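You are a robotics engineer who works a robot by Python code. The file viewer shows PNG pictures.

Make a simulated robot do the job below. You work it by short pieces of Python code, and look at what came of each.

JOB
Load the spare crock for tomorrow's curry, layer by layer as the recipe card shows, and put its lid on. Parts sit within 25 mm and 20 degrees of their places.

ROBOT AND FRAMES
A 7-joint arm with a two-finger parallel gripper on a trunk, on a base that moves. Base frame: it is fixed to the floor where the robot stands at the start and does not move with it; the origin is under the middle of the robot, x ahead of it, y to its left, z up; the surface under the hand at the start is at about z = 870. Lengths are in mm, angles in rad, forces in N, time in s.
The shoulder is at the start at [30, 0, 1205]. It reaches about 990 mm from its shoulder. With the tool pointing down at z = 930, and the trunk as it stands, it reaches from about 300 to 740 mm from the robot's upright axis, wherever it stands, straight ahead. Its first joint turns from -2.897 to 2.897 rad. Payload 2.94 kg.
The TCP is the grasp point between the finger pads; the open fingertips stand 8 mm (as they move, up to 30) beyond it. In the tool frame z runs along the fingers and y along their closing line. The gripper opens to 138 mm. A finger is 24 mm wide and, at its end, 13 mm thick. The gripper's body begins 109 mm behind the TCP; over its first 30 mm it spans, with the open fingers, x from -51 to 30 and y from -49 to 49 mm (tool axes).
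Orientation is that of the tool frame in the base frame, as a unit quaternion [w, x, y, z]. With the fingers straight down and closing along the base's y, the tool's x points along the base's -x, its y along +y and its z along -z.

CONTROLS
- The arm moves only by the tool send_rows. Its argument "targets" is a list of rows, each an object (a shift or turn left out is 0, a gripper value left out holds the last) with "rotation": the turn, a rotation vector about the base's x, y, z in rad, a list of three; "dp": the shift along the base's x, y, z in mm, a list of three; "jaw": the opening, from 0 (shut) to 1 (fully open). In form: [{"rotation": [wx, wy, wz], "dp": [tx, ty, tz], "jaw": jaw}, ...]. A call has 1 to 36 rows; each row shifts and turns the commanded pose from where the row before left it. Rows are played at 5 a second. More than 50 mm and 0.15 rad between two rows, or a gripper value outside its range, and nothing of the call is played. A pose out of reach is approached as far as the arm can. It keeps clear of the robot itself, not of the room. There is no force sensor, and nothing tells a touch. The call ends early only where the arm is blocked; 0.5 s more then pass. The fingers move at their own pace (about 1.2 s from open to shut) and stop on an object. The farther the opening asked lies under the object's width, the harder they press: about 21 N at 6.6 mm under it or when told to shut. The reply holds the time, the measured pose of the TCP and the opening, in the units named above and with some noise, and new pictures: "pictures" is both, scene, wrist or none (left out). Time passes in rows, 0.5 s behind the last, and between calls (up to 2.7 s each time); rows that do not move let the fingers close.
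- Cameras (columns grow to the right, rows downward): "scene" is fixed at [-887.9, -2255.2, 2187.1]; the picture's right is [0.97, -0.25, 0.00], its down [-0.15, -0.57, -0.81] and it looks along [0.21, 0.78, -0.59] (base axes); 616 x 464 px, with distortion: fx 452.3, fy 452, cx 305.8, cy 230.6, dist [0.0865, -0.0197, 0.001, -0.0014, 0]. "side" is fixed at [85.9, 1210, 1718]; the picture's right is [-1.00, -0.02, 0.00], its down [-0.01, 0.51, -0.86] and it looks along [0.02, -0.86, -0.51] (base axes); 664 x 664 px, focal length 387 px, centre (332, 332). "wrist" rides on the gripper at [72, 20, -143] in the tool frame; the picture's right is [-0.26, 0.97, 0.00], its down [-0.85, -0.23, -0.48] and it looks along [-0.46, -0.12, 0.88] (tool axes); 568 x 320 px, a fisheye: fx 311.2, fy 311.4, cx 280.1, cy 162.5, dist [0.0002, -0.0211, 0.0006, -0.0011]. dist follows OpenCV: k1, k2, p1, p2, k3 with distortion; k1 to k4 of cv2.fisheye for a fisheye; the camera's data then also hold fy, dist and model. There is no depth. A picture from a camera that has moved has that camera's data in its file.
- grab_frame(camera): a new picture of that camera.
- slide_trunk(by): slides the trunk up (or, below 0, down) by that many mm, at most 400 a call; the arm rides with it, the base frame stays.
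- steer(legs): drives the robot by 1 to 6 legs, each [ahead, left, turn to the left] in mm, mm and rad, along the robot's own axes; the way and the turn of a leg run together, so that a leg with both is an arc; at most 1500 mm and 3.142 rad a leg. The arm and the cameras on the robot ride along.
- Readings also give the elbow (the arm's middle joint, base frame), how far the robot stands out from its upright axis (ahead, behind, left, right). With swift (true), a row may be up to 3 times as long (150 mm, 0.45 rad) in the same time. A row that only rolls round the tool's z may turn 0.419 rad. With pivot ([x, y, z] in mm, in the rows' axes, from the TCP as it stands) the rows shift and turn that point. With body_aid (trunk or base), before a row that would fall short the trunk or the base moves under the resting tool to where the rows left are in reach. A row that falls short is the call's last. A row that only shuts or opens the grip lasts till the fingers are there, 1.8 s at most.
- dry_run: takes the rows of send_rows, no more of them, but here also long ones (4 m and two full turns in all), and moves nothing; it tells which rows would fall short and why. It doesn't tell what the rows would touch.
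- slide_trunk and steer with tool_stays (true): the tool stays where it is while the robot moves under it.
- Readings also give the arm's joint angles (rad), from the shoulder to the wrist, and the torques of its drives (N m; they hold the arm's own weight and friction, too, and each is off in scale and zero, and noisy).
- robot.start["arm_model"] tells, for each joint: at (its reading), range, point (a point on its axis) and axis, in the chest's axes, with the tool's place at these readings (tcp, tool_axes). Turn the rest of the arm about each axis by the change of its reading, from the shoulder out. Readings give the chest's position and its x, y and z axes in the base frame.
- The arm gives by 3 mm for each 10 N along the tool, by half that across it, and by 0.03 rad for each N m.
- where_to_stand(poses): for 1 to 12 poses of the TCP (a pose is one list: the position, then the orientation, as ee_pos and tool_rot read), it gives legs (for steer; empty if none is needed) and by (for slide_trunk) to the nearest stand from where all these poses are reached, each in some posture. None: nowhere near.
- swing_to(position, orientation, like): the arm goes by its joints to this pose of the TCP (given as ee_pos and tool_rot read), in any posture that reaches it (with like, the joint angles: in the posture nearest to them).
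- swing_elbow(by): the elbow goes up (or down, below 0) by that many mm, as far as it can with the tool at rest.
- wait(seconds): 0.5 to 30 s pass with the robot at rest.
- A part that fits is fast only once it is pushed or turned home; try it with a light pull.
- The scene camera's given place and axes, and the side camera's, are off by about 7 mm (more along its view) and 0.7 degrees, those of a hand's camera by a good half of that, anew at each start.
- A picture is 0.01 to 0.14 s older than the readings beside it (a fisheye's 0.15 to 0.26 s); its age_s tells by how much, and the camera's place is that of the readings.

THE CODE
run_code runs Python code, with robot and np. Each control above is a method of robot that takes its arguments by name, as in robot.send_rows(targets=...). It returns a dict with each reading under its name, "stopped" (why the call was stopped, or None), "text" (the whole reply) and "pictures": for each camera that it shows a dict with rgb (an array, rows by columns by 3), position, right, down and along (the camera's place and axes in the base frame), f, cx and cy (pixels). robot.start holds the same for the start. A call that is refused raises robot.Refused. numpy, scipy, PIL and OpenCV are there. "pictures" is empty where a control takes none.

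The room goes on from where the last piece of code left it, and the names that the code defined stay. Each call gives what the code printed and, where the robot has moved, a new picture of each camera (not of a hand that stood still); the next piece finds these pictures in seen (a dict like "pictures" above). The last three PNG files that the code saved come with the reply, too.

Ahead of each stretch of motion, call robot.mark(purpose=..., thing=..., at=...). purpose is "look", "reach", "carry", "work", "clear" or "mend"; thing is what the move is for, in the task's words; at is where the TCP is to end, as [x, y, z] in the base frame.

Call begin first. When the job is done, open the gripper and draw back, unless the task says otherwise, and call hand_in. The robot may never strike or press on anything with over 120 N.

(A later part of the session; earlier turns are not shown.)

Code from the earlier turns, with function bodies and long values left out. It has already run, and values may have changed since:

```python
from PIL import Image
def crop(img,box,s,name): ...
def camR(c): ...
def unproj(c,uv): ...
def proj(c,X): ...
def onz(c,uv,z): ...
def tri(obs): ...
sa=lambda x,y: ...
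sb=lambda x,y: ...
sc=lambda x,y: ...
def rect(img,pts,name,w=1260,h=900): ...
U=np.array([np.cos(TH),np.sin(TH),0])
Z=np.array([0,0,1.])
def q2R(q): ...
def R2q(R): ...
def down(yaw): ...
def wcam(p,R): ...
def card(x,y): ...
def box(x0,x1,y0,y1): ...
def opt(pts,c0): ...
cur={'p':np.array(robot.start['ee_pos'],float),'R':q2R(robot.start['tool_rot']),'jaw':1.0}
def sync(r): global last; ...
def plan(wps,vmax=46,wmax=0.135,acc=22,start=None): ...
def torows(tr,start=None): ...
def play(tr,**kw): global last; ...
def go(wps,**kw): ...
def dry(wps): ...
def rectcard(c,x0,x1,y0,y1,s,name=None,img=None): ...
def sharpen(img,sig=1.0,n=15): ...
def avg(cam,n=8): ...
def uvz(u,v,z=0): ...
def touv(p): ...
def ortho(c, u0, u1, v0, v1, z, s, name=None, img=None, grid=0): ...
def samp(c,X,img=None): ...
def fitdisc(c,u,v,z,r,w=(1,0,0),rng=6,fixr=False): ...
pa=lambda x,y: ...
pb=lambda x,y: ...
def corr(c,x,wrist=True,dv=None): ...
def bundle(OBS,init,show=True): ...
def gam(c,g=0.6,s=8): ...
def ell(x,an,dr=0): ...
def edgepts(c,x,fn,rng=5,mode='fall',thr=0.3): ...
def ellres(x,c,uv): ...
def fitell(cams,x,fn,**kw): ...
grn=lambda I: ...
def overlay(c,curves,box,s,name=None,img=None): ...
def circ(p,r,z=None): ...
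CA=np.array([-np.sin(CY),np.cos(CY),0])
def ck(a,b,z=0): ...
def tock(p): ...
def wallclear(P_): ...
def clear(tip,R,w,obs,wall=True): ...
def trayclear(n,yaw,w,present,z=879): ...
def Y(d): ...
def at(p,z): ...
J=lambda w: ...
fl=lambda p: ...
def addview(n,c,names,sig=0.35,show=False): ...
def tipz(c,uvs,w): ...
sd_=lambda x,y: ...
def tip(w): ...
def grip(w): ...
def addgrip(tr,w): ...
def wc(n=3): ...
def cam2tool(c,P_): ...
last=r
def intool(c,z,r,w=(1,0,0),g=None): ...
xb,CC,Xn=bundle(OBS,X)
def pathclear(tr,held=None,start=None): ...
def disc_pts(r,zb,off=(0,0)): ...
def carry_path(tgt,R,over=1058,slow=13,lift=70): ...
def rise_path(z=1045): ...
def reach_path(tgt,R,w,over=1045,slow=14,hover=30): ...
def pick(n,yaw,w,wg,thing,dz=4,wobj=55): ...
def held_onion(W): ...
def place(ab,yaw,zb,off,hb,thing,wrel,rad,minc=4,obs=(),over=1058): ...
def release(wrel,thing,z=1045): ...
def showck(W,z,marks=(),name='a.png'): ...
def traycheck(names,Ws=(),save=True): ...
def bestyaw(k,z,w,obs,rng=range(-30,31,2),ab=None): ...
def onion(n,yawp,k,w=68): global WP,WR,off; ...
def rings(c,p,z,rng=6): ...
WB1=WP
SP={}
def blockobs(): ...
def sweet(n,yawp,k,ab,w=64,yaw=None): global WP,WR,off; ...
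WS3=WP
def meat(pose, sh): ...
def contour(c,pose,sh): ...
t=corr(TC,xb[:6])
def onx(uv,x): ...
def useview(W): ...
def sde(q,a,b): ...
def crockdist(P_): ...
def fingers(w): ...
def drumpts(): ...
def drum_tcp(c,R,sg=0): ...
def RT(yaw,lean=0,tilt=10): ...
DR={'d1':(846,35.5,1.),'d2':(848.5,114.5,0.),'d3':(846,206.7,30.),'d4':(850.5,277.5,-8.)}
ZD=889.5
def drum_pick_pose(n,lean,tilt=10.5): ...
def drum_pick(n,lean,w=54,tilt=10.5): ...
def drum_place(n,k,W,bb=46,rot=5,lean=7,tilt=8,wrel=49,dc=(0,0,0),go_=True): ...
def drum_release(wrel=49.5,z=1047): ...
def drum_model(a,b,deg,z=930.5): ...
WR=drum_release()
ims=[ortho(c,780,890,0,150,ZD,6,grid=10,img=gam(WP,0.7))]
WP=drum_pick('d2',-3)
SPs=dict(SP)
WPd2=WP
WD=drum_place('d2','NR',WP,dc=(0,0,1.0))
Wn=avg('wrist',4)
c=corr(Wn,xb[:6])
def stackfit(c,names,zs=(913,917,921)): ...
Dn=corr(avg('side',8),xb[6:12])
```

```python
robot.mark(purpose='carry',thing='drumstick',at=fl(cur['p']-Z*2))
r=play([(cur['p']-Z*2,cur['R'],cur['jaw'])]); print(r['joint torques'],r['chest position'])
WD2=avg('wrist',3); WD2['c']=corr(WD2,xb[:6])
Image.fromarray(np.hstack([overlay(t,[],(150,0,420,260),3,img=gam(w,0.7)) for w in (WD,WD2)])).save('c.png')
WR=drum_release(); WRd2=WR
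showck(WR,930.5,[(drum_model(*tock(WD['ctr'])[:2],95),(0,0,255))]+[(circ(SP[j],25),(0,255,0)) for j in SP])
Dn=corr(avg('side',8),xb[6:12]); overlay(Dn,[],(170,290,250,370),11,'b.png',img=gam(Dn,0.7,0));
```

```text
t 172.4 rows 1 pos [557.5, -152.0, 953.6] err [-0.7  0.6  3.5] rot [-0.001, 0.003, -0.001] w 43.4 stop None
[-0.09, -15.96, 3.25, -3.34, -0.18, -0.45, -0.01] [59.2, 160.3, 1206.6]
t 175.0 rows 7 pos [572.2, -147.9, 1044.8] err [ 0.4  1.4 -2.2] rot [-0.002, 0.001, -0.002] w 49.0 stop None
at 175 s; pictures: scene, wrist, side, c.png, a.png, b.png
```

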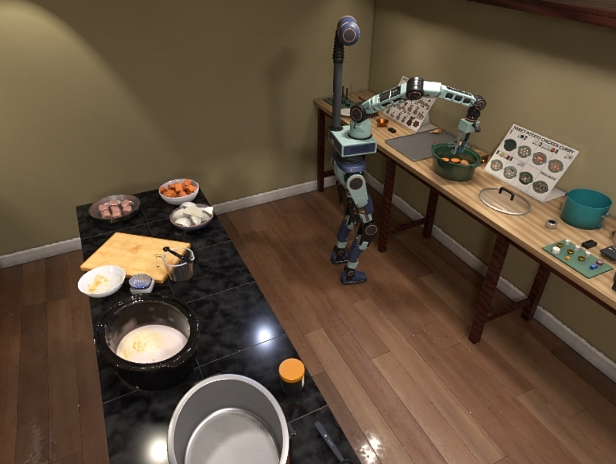

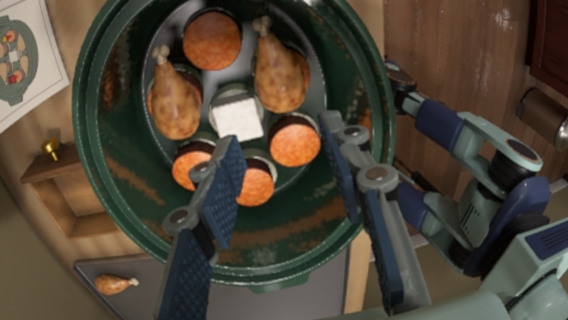

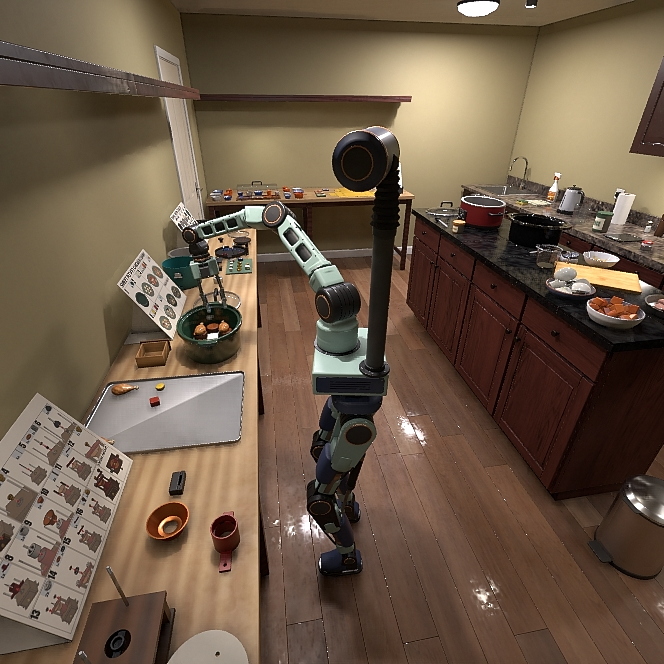

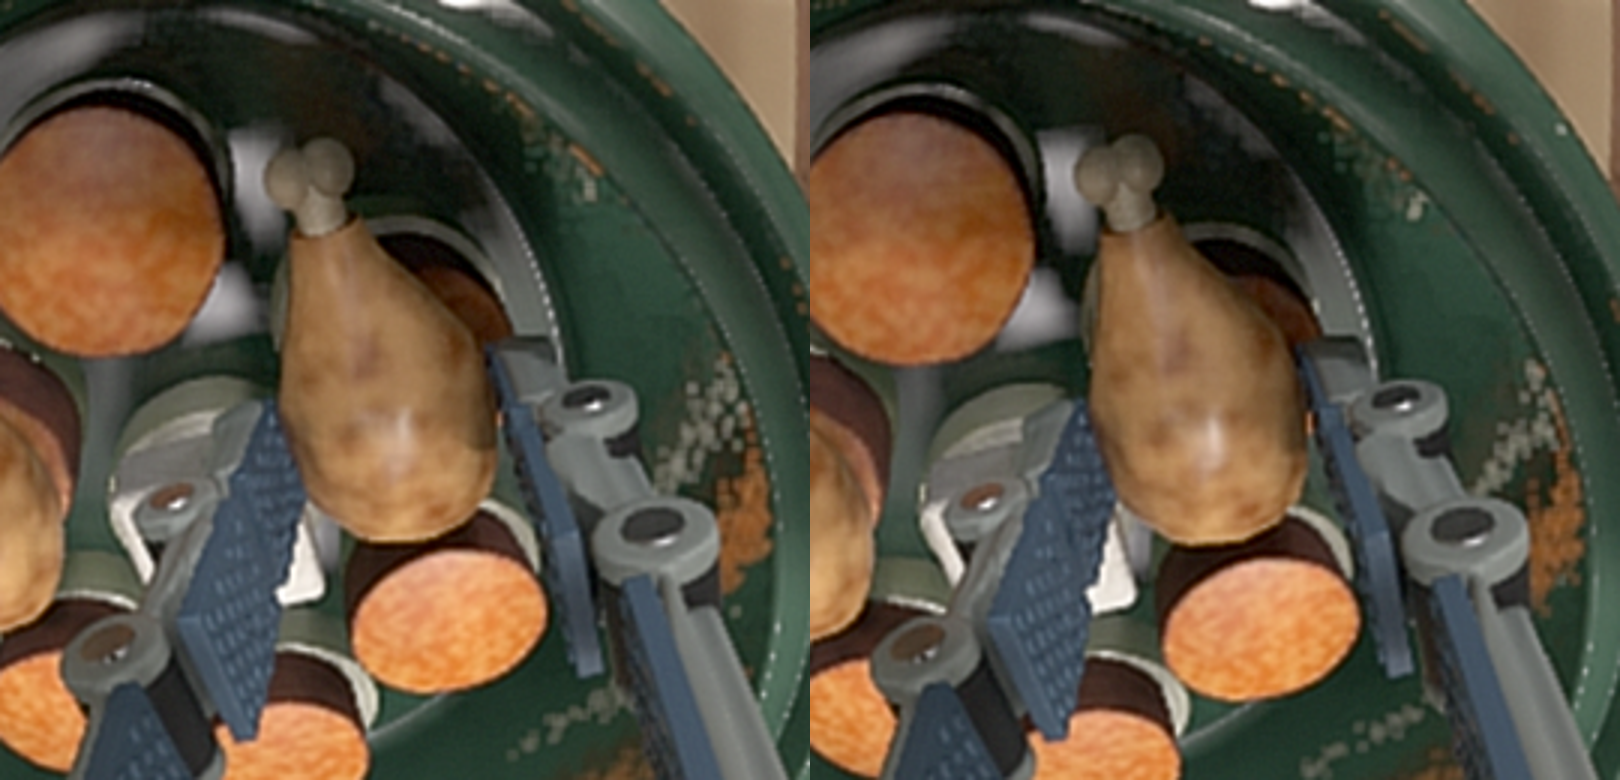

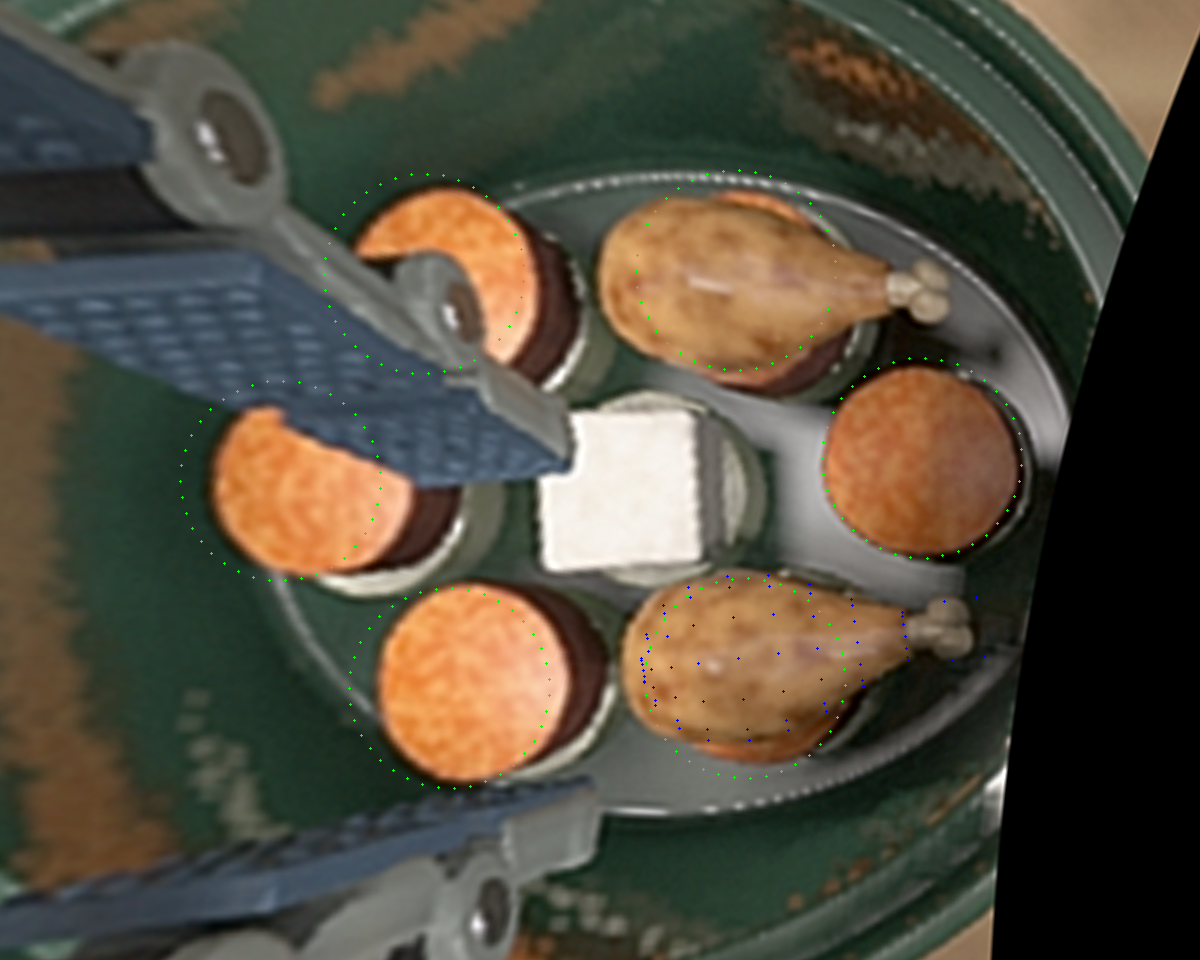

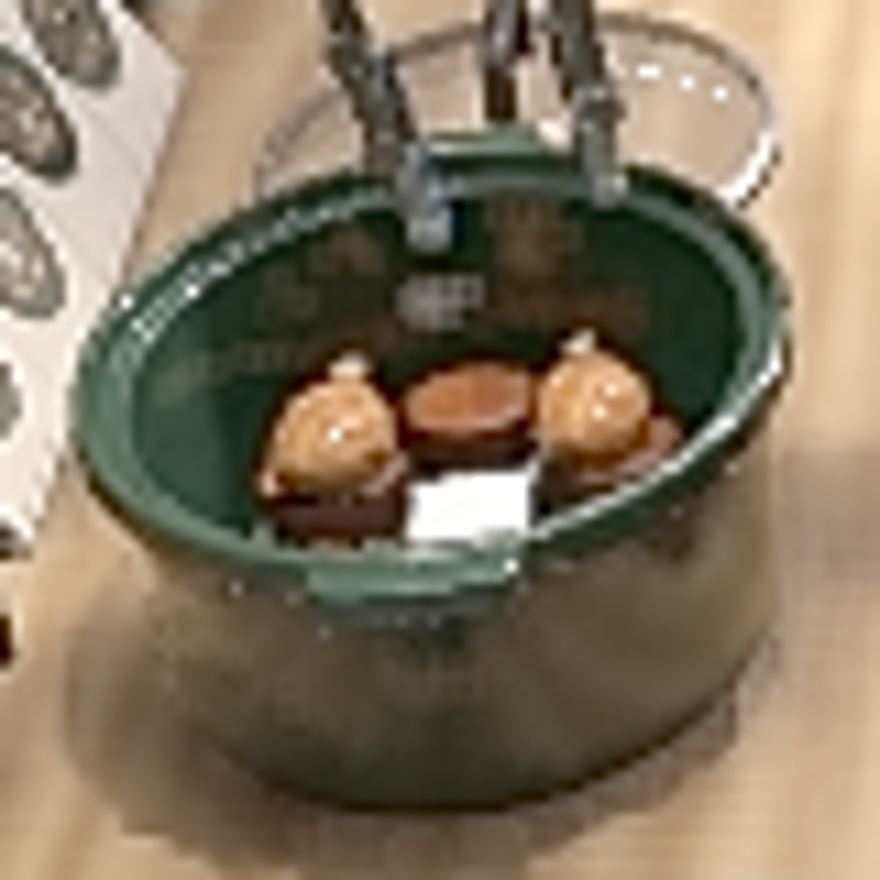

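```python
Image.fromarray(np.hstack([ortho(WPd2['c'],780,900,-15,85,ZD,7,grid=10,img=gam(WPd2,0.7)),ortho(WPd2['c'],780,900,230,330,ZD,7,grid=10,img=gam(WPd2,0.7))])).save('c.png')
DR['d1']=(846,36,1.)
WP=drum_pick('d1',3)
```

```text
tips past axis 7.70227029514815 clear (26.4, 5) 19
every row is in reach
t 179.6 rows 20 pos [815.8, 199.8, 911.5] err [-3.3  1.1  0.7] rot [-0.003, -0.001, -0.003] w 43.6 stop None
[0.068, 1.227, 0.356, 0.824, -0.438, 0.958, 0.033] [-426.0, 28.0]
at 180 s; pictures: scene, wrist, side, c.png, a.png
```

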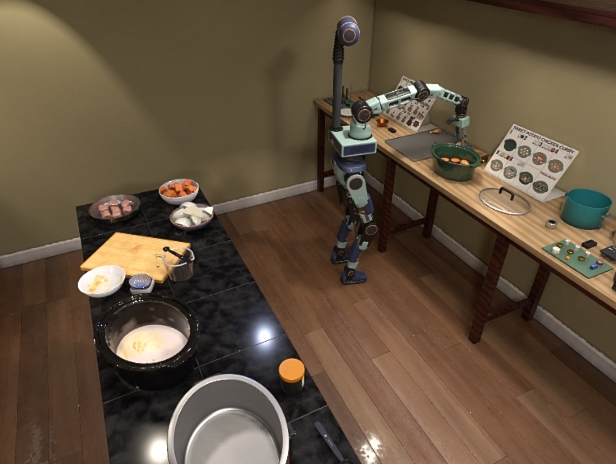

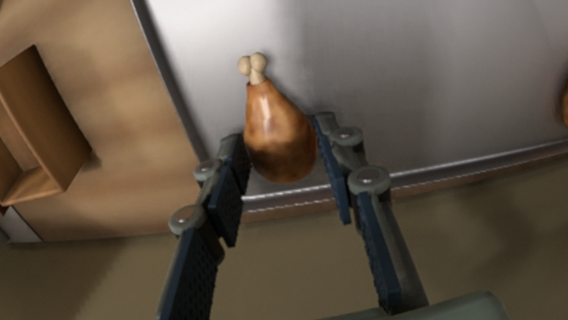

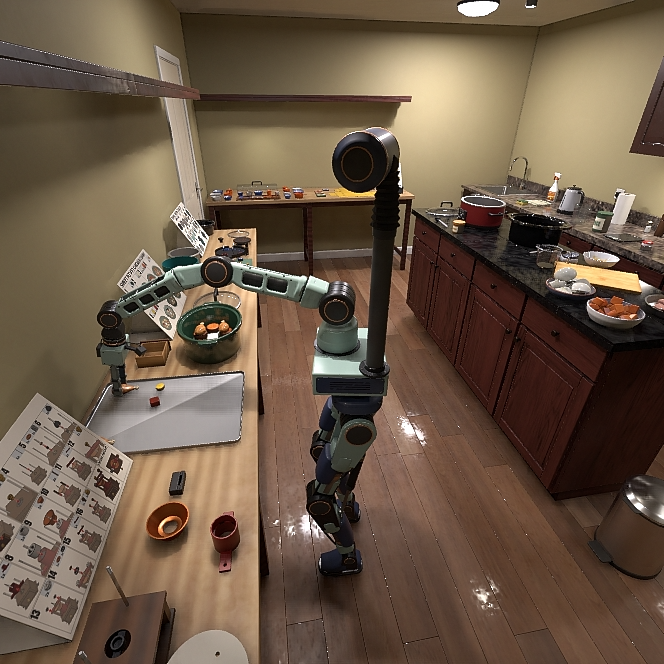

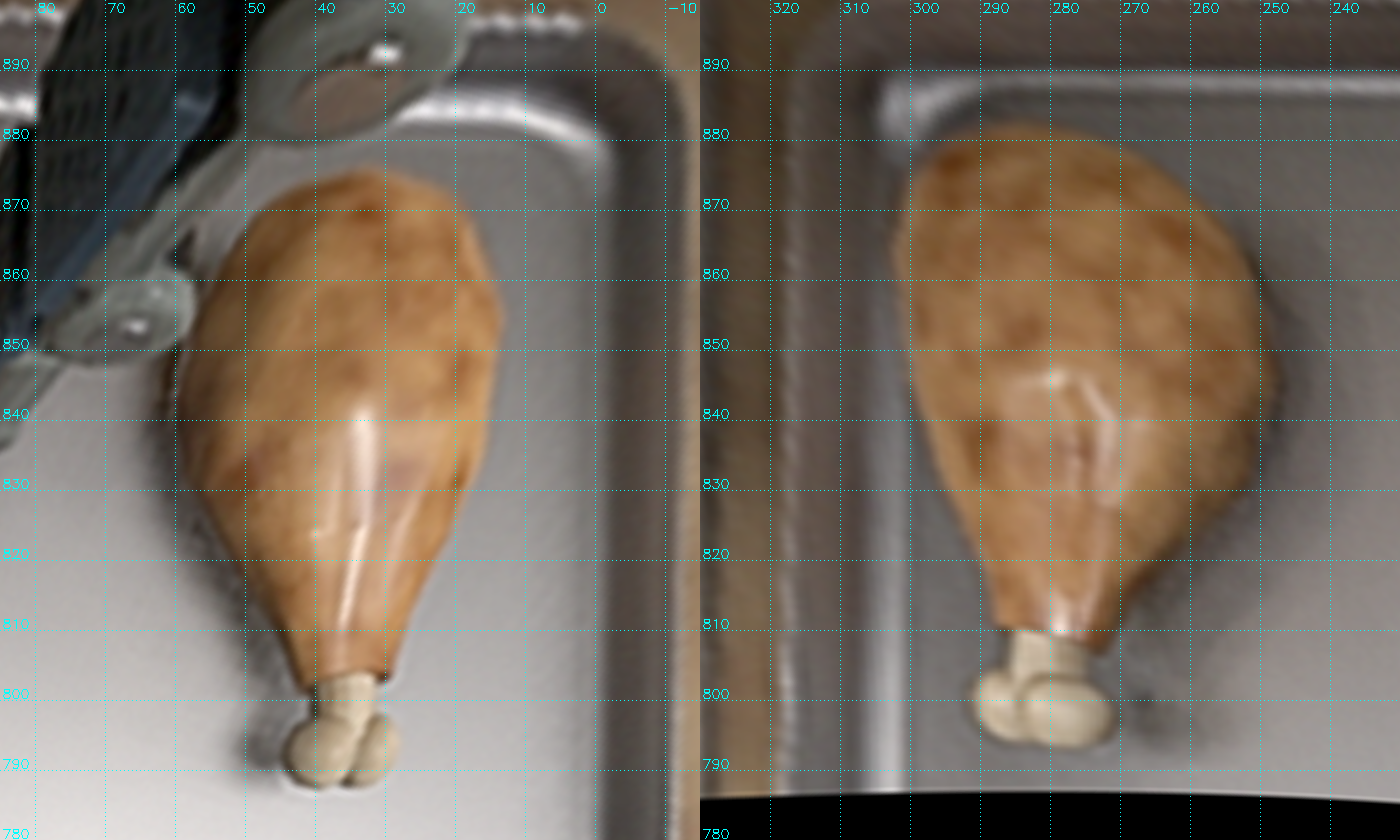

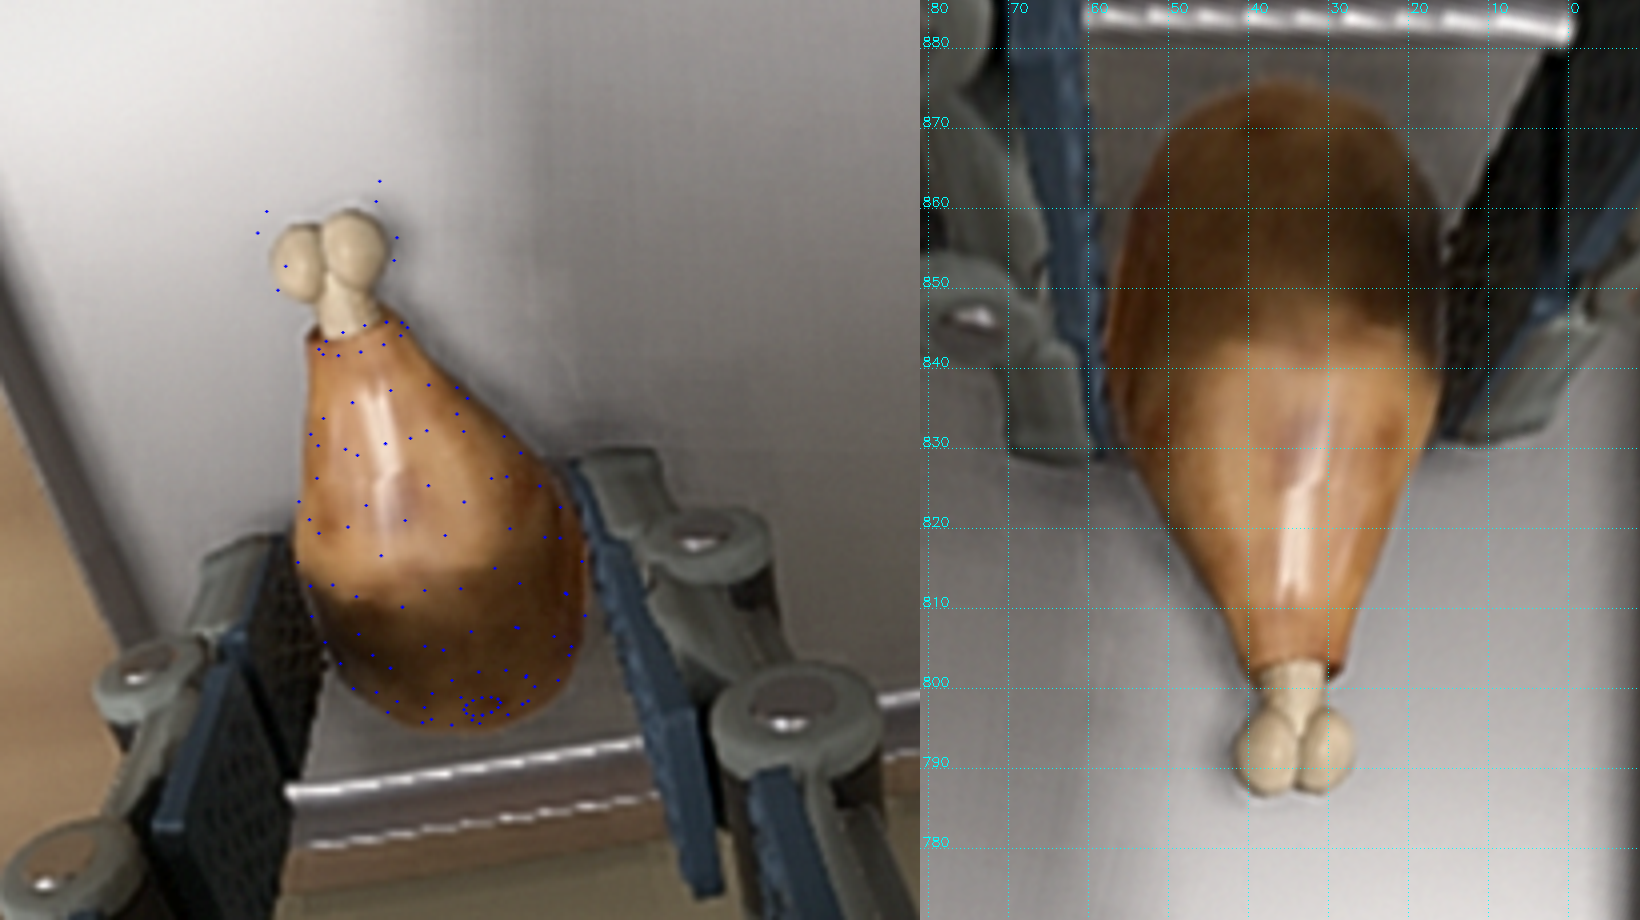

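```python
SP['NL']=SP['NL']+CA*1.0
WD=drum_place('d1','NL',WP,bb=46.5,rot=4,dc=2.5*U+1.2*Z)
SP.update(SPs); print(last['joint torques'])
```

```text
path (6.8, 19) 20 early (33.9, 12) open fingers 4.3 c [ 36.  -47.1 931.8]
every row is in reach
t 183.9 rows 20 pos [539.2, -73.2, 955.7] err [-0.3  2.9  3.7] rot [-0.002, -0.004, -0.005] w 43.1 stop None
reading in crock axes, error [2.9 0.4 3.7]
[0.1, -14.19, -0.22, -2.71, 0.01, 0.09, -0.03]
at 184 s; pictures: scene, wrist, side, a.png
```

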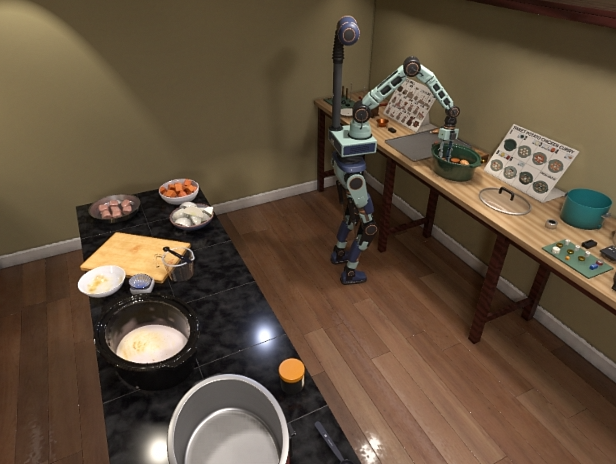

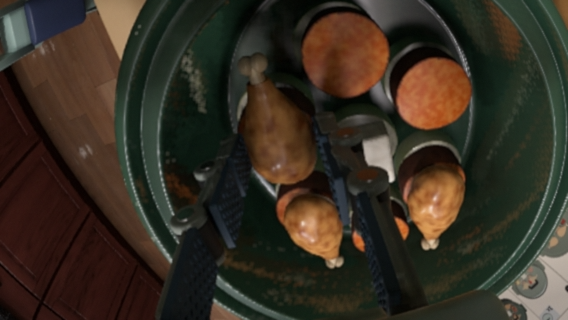

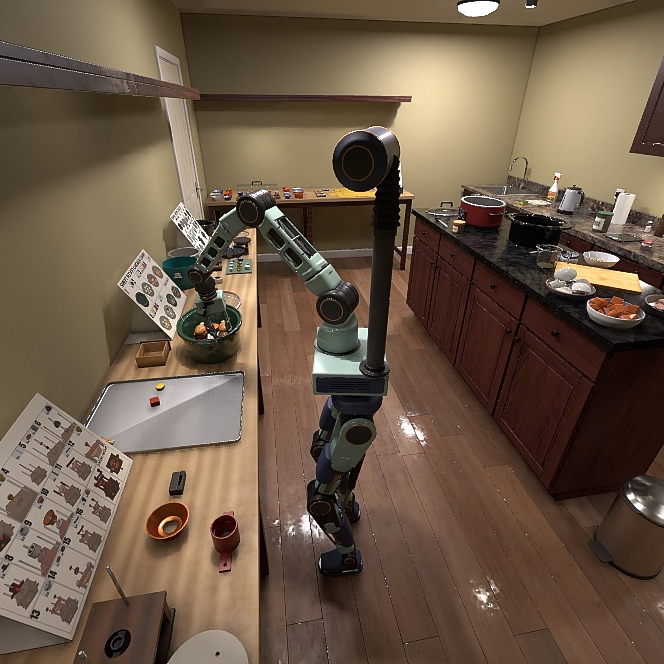

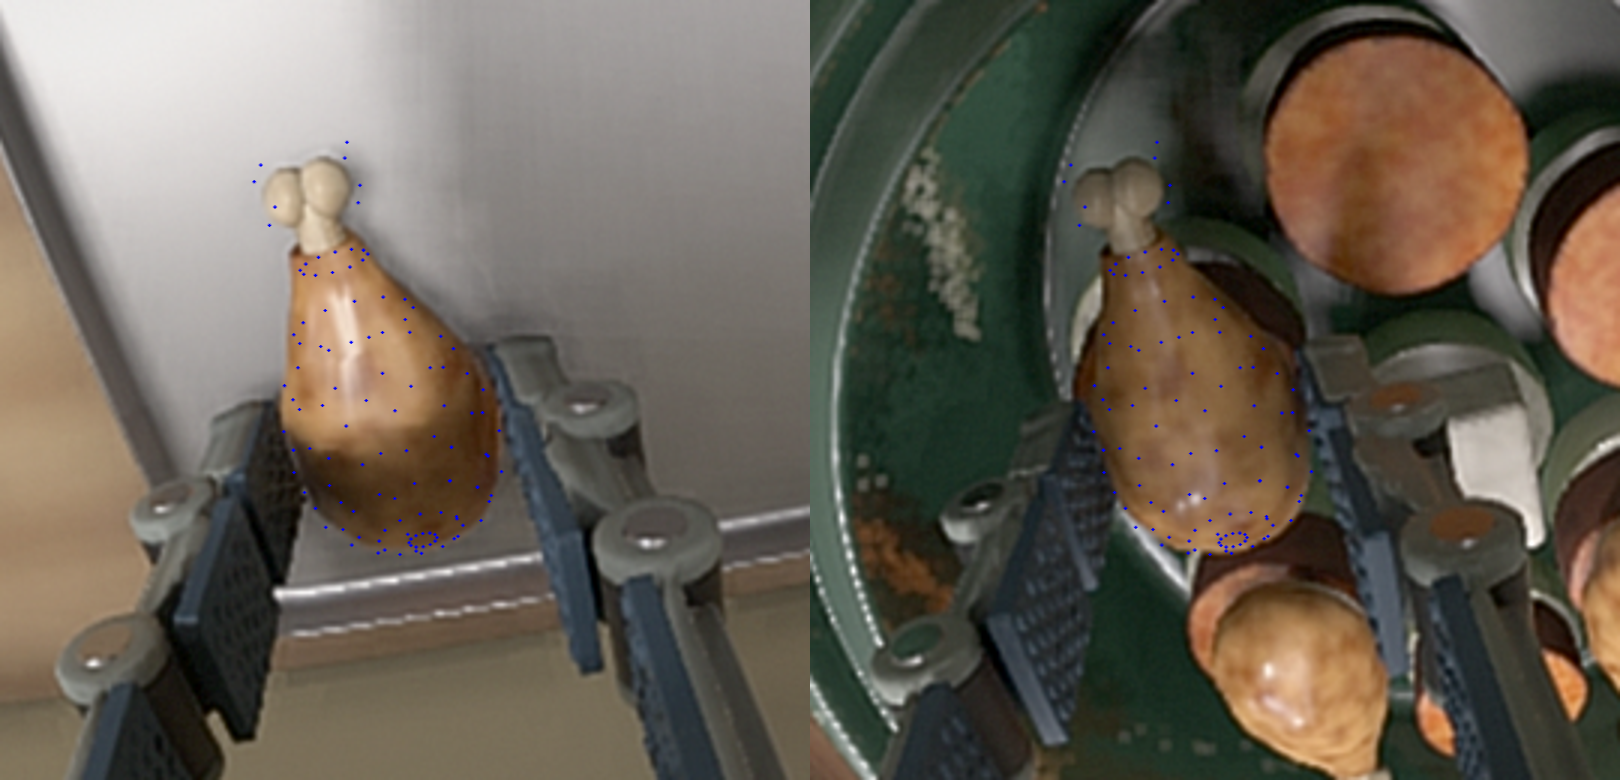

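```python
WR=drum_release(); WRd3=WR
showck(WR,930.5,[(drum_model(*tock(WD['ctr'])[:2],-94),(0,0,255))]+[(circ(SP[j],25),(0,255,0)) for j in SP])
Dn=corr(avg('side',8),xb[6:12]); overlay(Dn,[],(170,290,250,370),11,'b.png',img=gam(Dn,0.7,0));
# last drumstick: clearance to the neighbouring card (its edge is at v=347)
DR['d4']=(851.5,276.3,-6.)
tgt,R,s,yaw=drum_pick_pose('d4',-3.5,11.5)
body=np.array([[x,y,z] for x in(-51,30) for y in(-52,52) for z in(-109,-185)]+[[95,45,-150],[0,48,-272]],float)
print(touv(tgt+R.apply(body))[:,1].max(), touv(tgt+R.apply(fingers(53)+[0,0,tip(53)]))[:,1].max(), touv(tgt+R.apply([[12,39.5,tip(53)],[-12,39.5,tip(53)]])))
```

```text
t 186.1 rows 7 pos [551.2, -71.8, 1045.6] err [-1.9  1.1 -1.4] rot [-0.004, 0.003, -0.001] w 49.2 stop None
326.2846320630686 327.0198046616204 [[845.2 317.1 883.3]
 [868.6 314.4 888.1]]
at 186 s; pictures: scene, wrist, side, a.png, b.png
```

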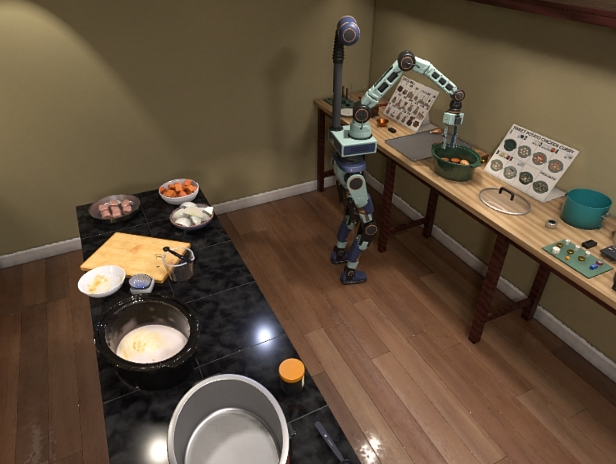

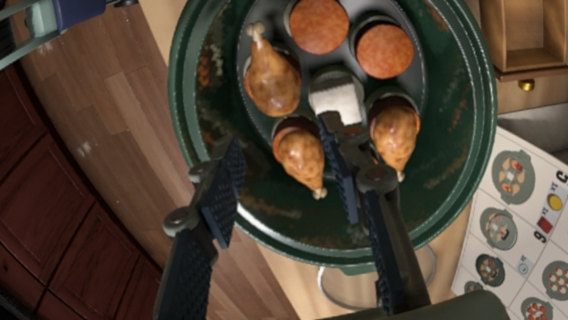

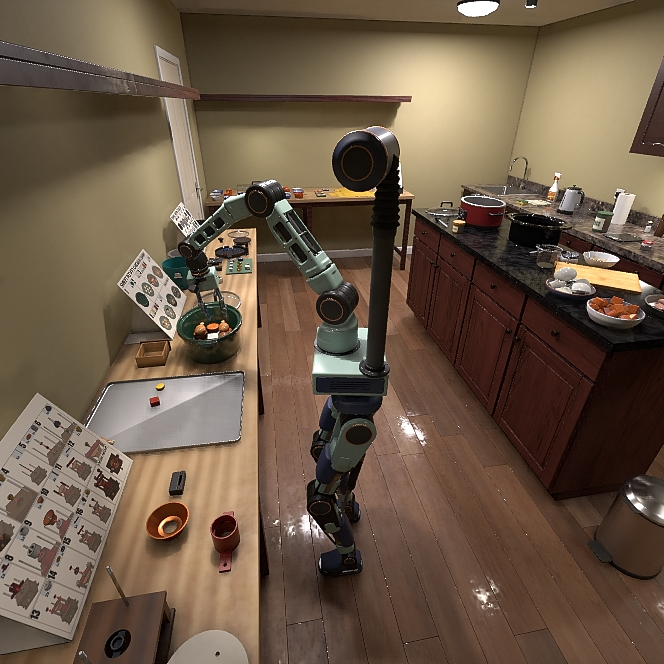

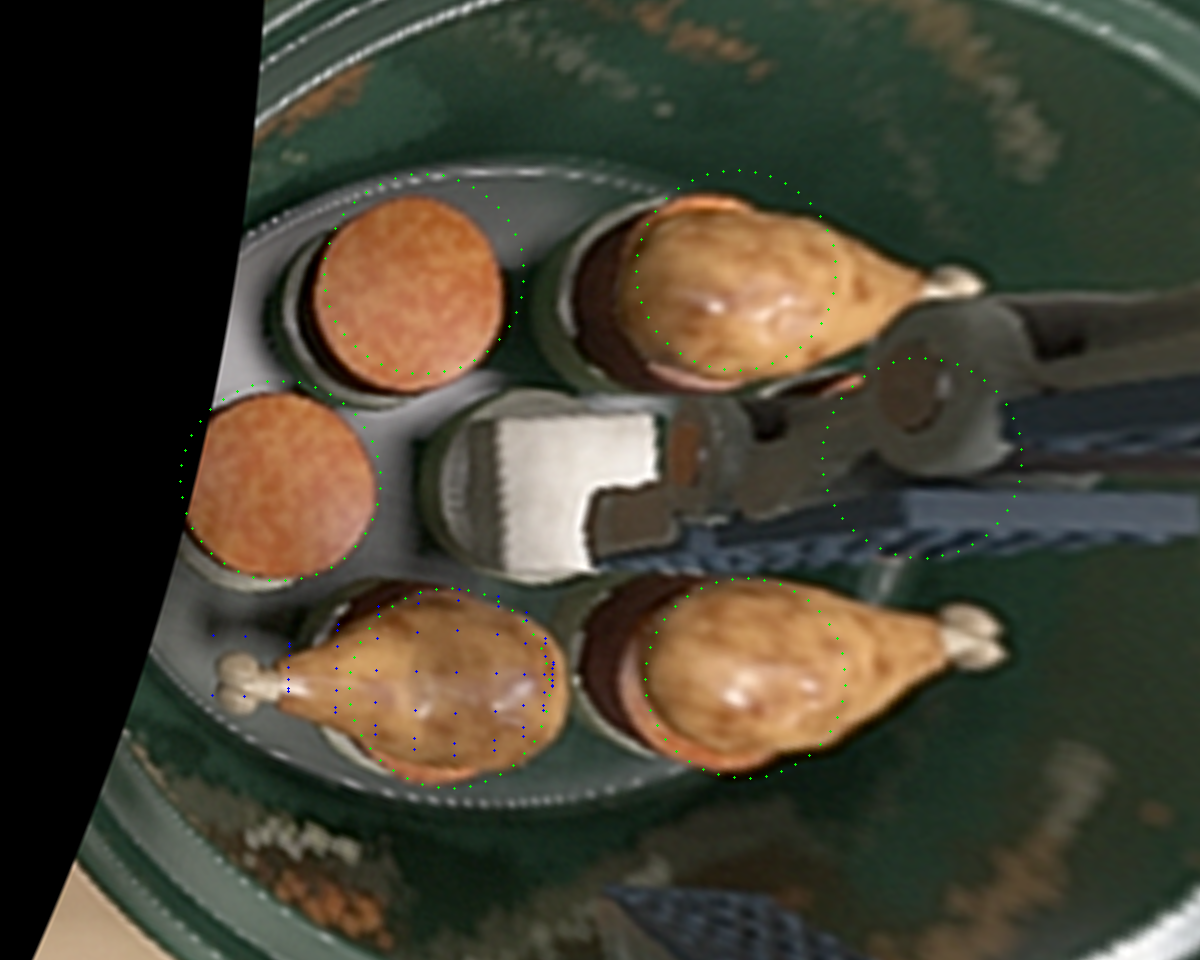

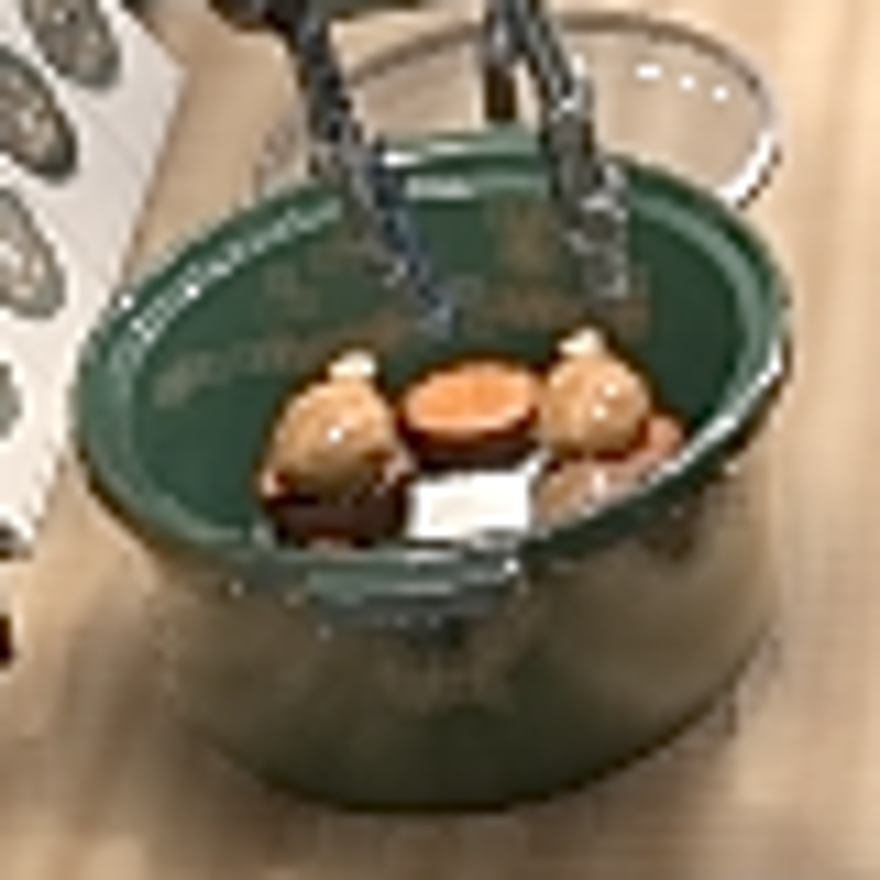

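```python
DR['d4']=(851,276.5,-7.)
WP=drum_pick('d4',-3.5,w=53,tilt=11.5)
```

```text
tips past axis 7.225174423822722 clear (25.0, 2) 18
every row is in reach
t 190.5 rows 19 pos [778.1, 435.6, 910.2] err [ 0.7  1.9 -1. ] rot [0.0, 0.004, -0.001] w 43.3 stop None
[-0.253, 1.276, 0.38, 0.735, -0.433, 0.976, 0.476] [-426.0, 28.0]
at 191 s; pictures: scene, wrist, side, a.png
```

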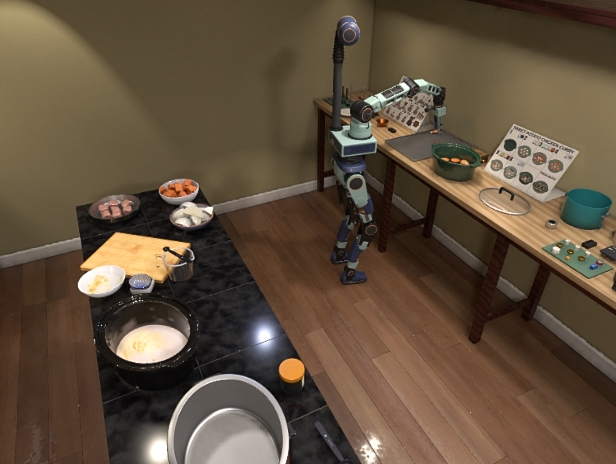

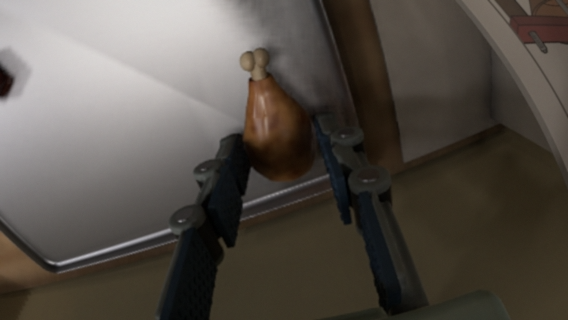

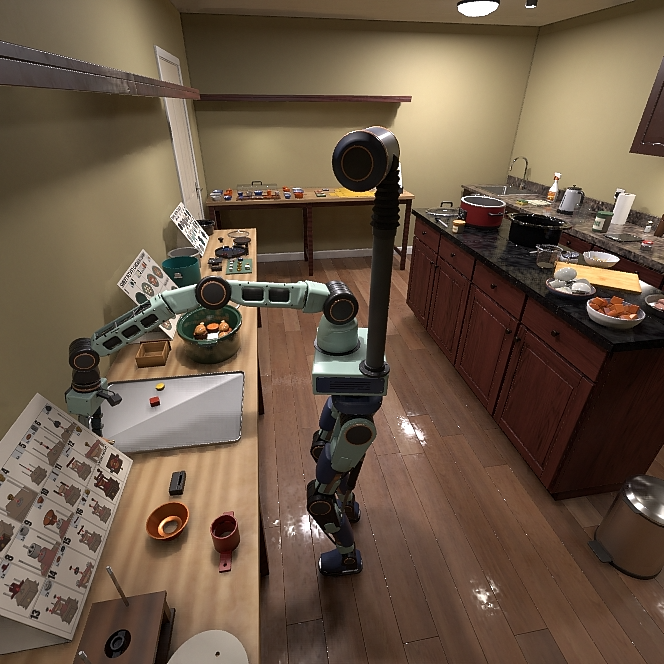

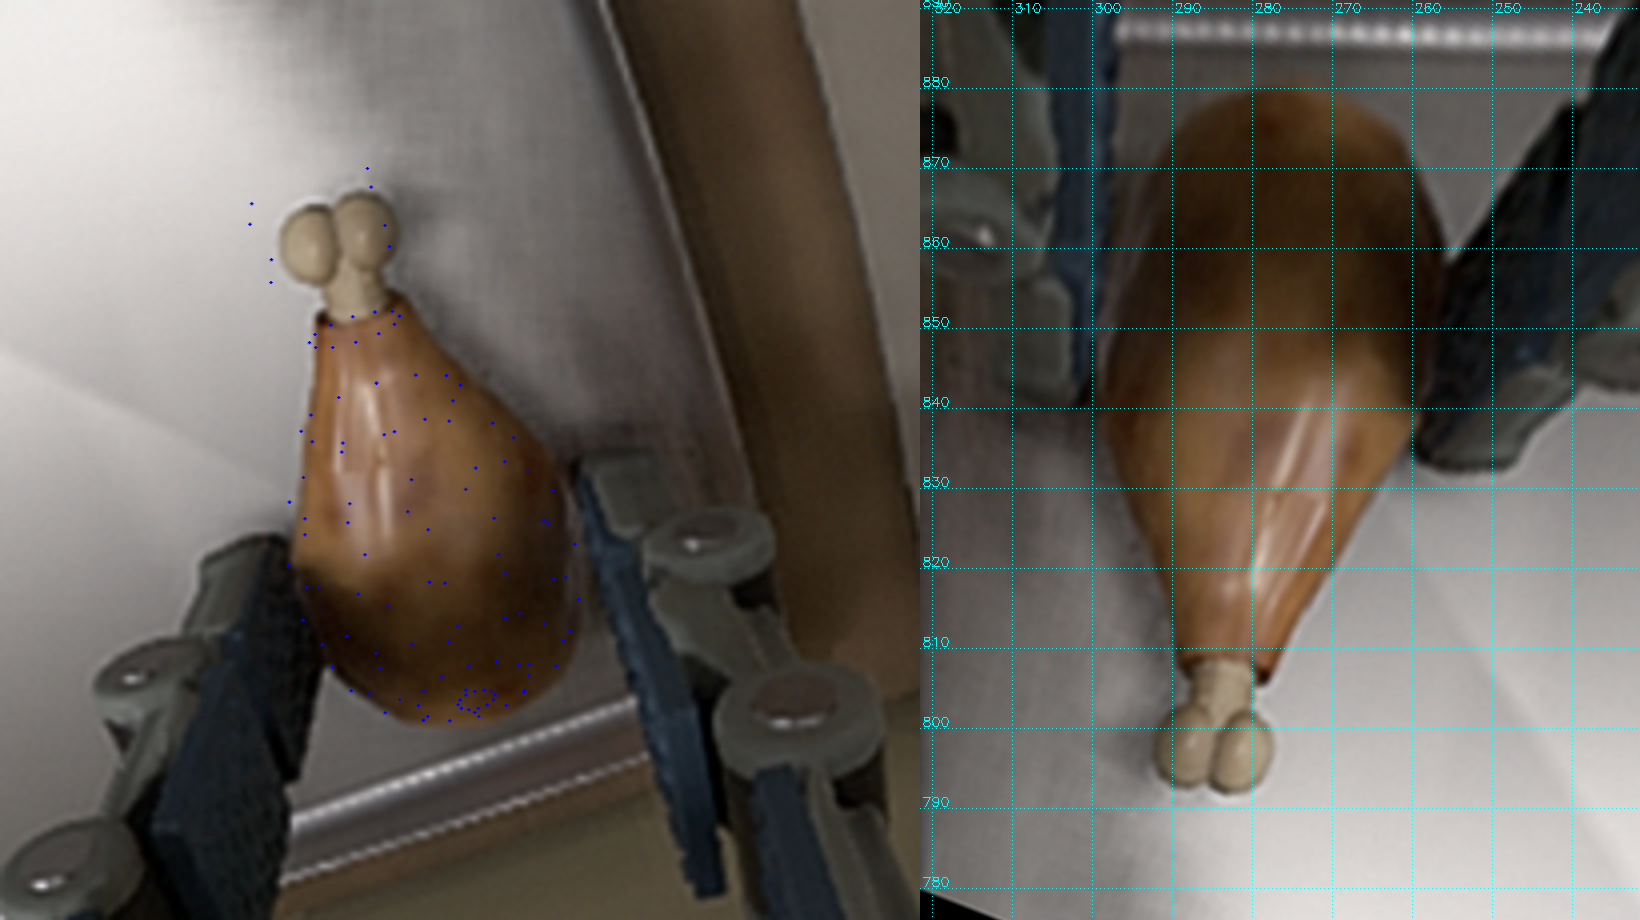

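```python
WD=drum_place('d4','FL',WP,bb=46.5,rot=4,tilt=9,dc=0.5*U+1.2*Z); print(last['joint torques'])
```

```text
path (7.1, 19) 20 early (33.9, 12) open fingers 4.4 c [ 37.   45.9 931.8]
every row is in reach
t 194.9 rows 20 pos [624.1, -54.1, 955.0] err [-0.2  2.2  2.7] rot [-0.003, 0.002, 0.0] w 43.3 stop None
reading in crock axes, error [2.2 0.3 2.7]
[0.07, -15.44, 0.15, -5.22, -0.05, -0.83, 0.0]
at 195 s; pictures: scene, wrist, side, a.png
```

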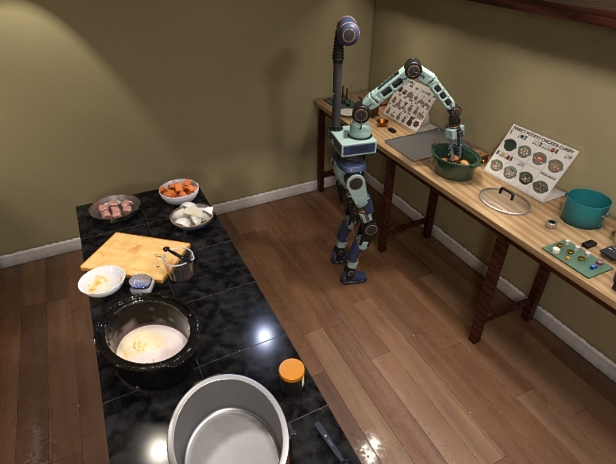

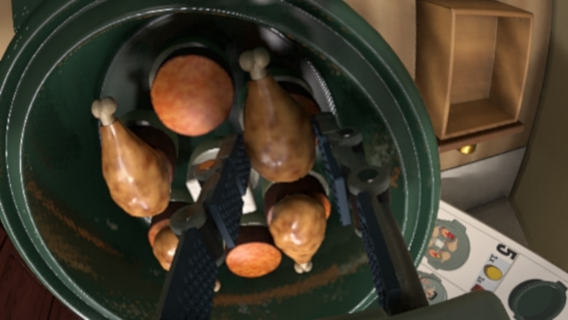

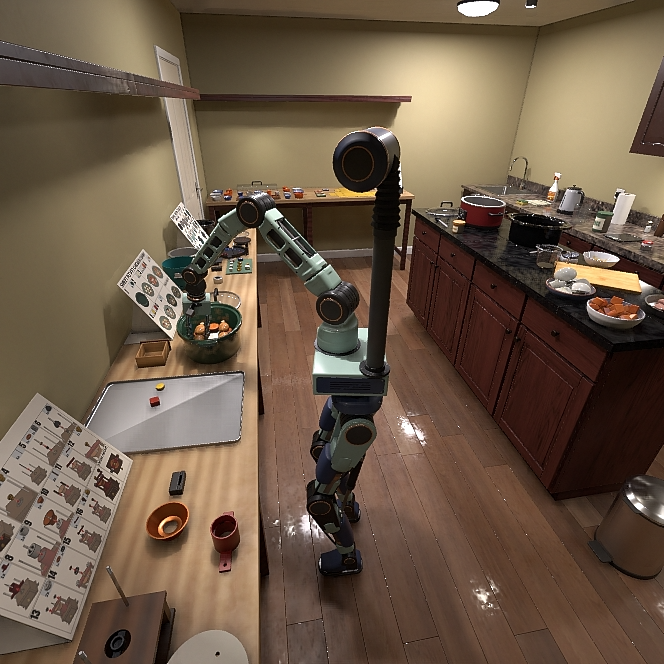

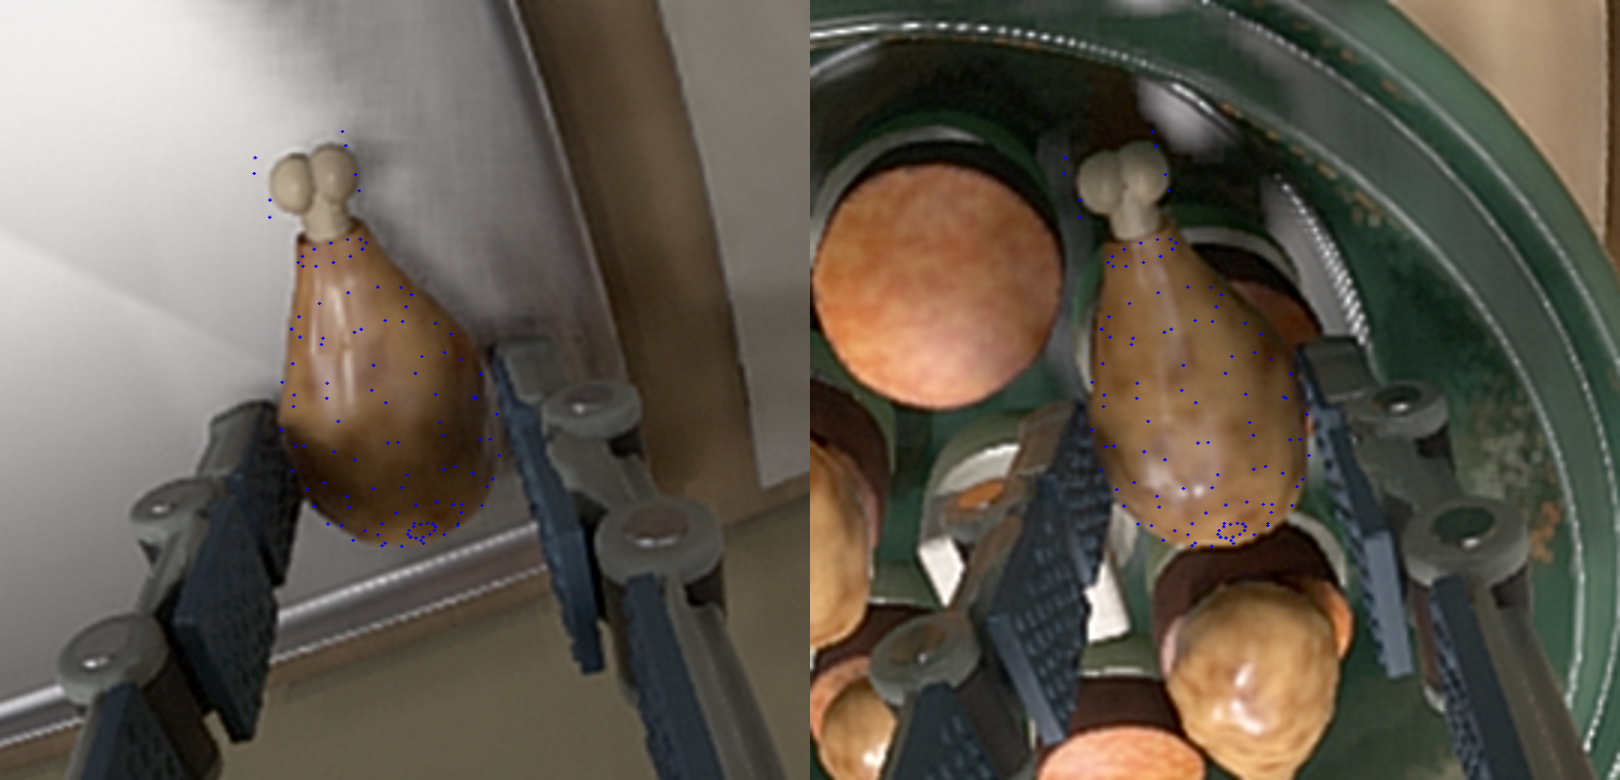

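```python
WR=drum_release(); WRd4=WR
showck(WR,930.5,[(drum_model(*tock(WD['ctr'])[:2],-86),(0,0,255))]+[(circ(SP[j],25),(0,255,0)) for j in SP])
Dn=corr(avg('side',8),xb[6:12]); overlay(Dn,[],(170,290,250,370),11,'b.png',img=gam(Dn,0.7,0));
traycheck(['g'],save=False)
Image.fromarray(np.hstack([ortho(WB1['c'],690,745,10,65,885.7,10,grid=5,img=gam(WB1,0.8)),ortho(WB1['c'],690,745,92,147,894,10,grid=5,img=gam(WB1,0.8)),ortho(WS3['c'],690,745,92,147,894,10,grid=5,img=gam(WS3,0.8))])).save('c.png')
```

```text
t 197.0 rows 7 pos [609.2, -58.7, 1047.3] err [-1.5  0.9  0.3] rot [-0.003, 0.002, 0.0] w 49.8 stop None
g [717.1  36.8 885.5] side [-0.1  1.3 13.3 48. ]
at 197 s; pictures: scene, wrist, side, a.png, b.png, c.png
```

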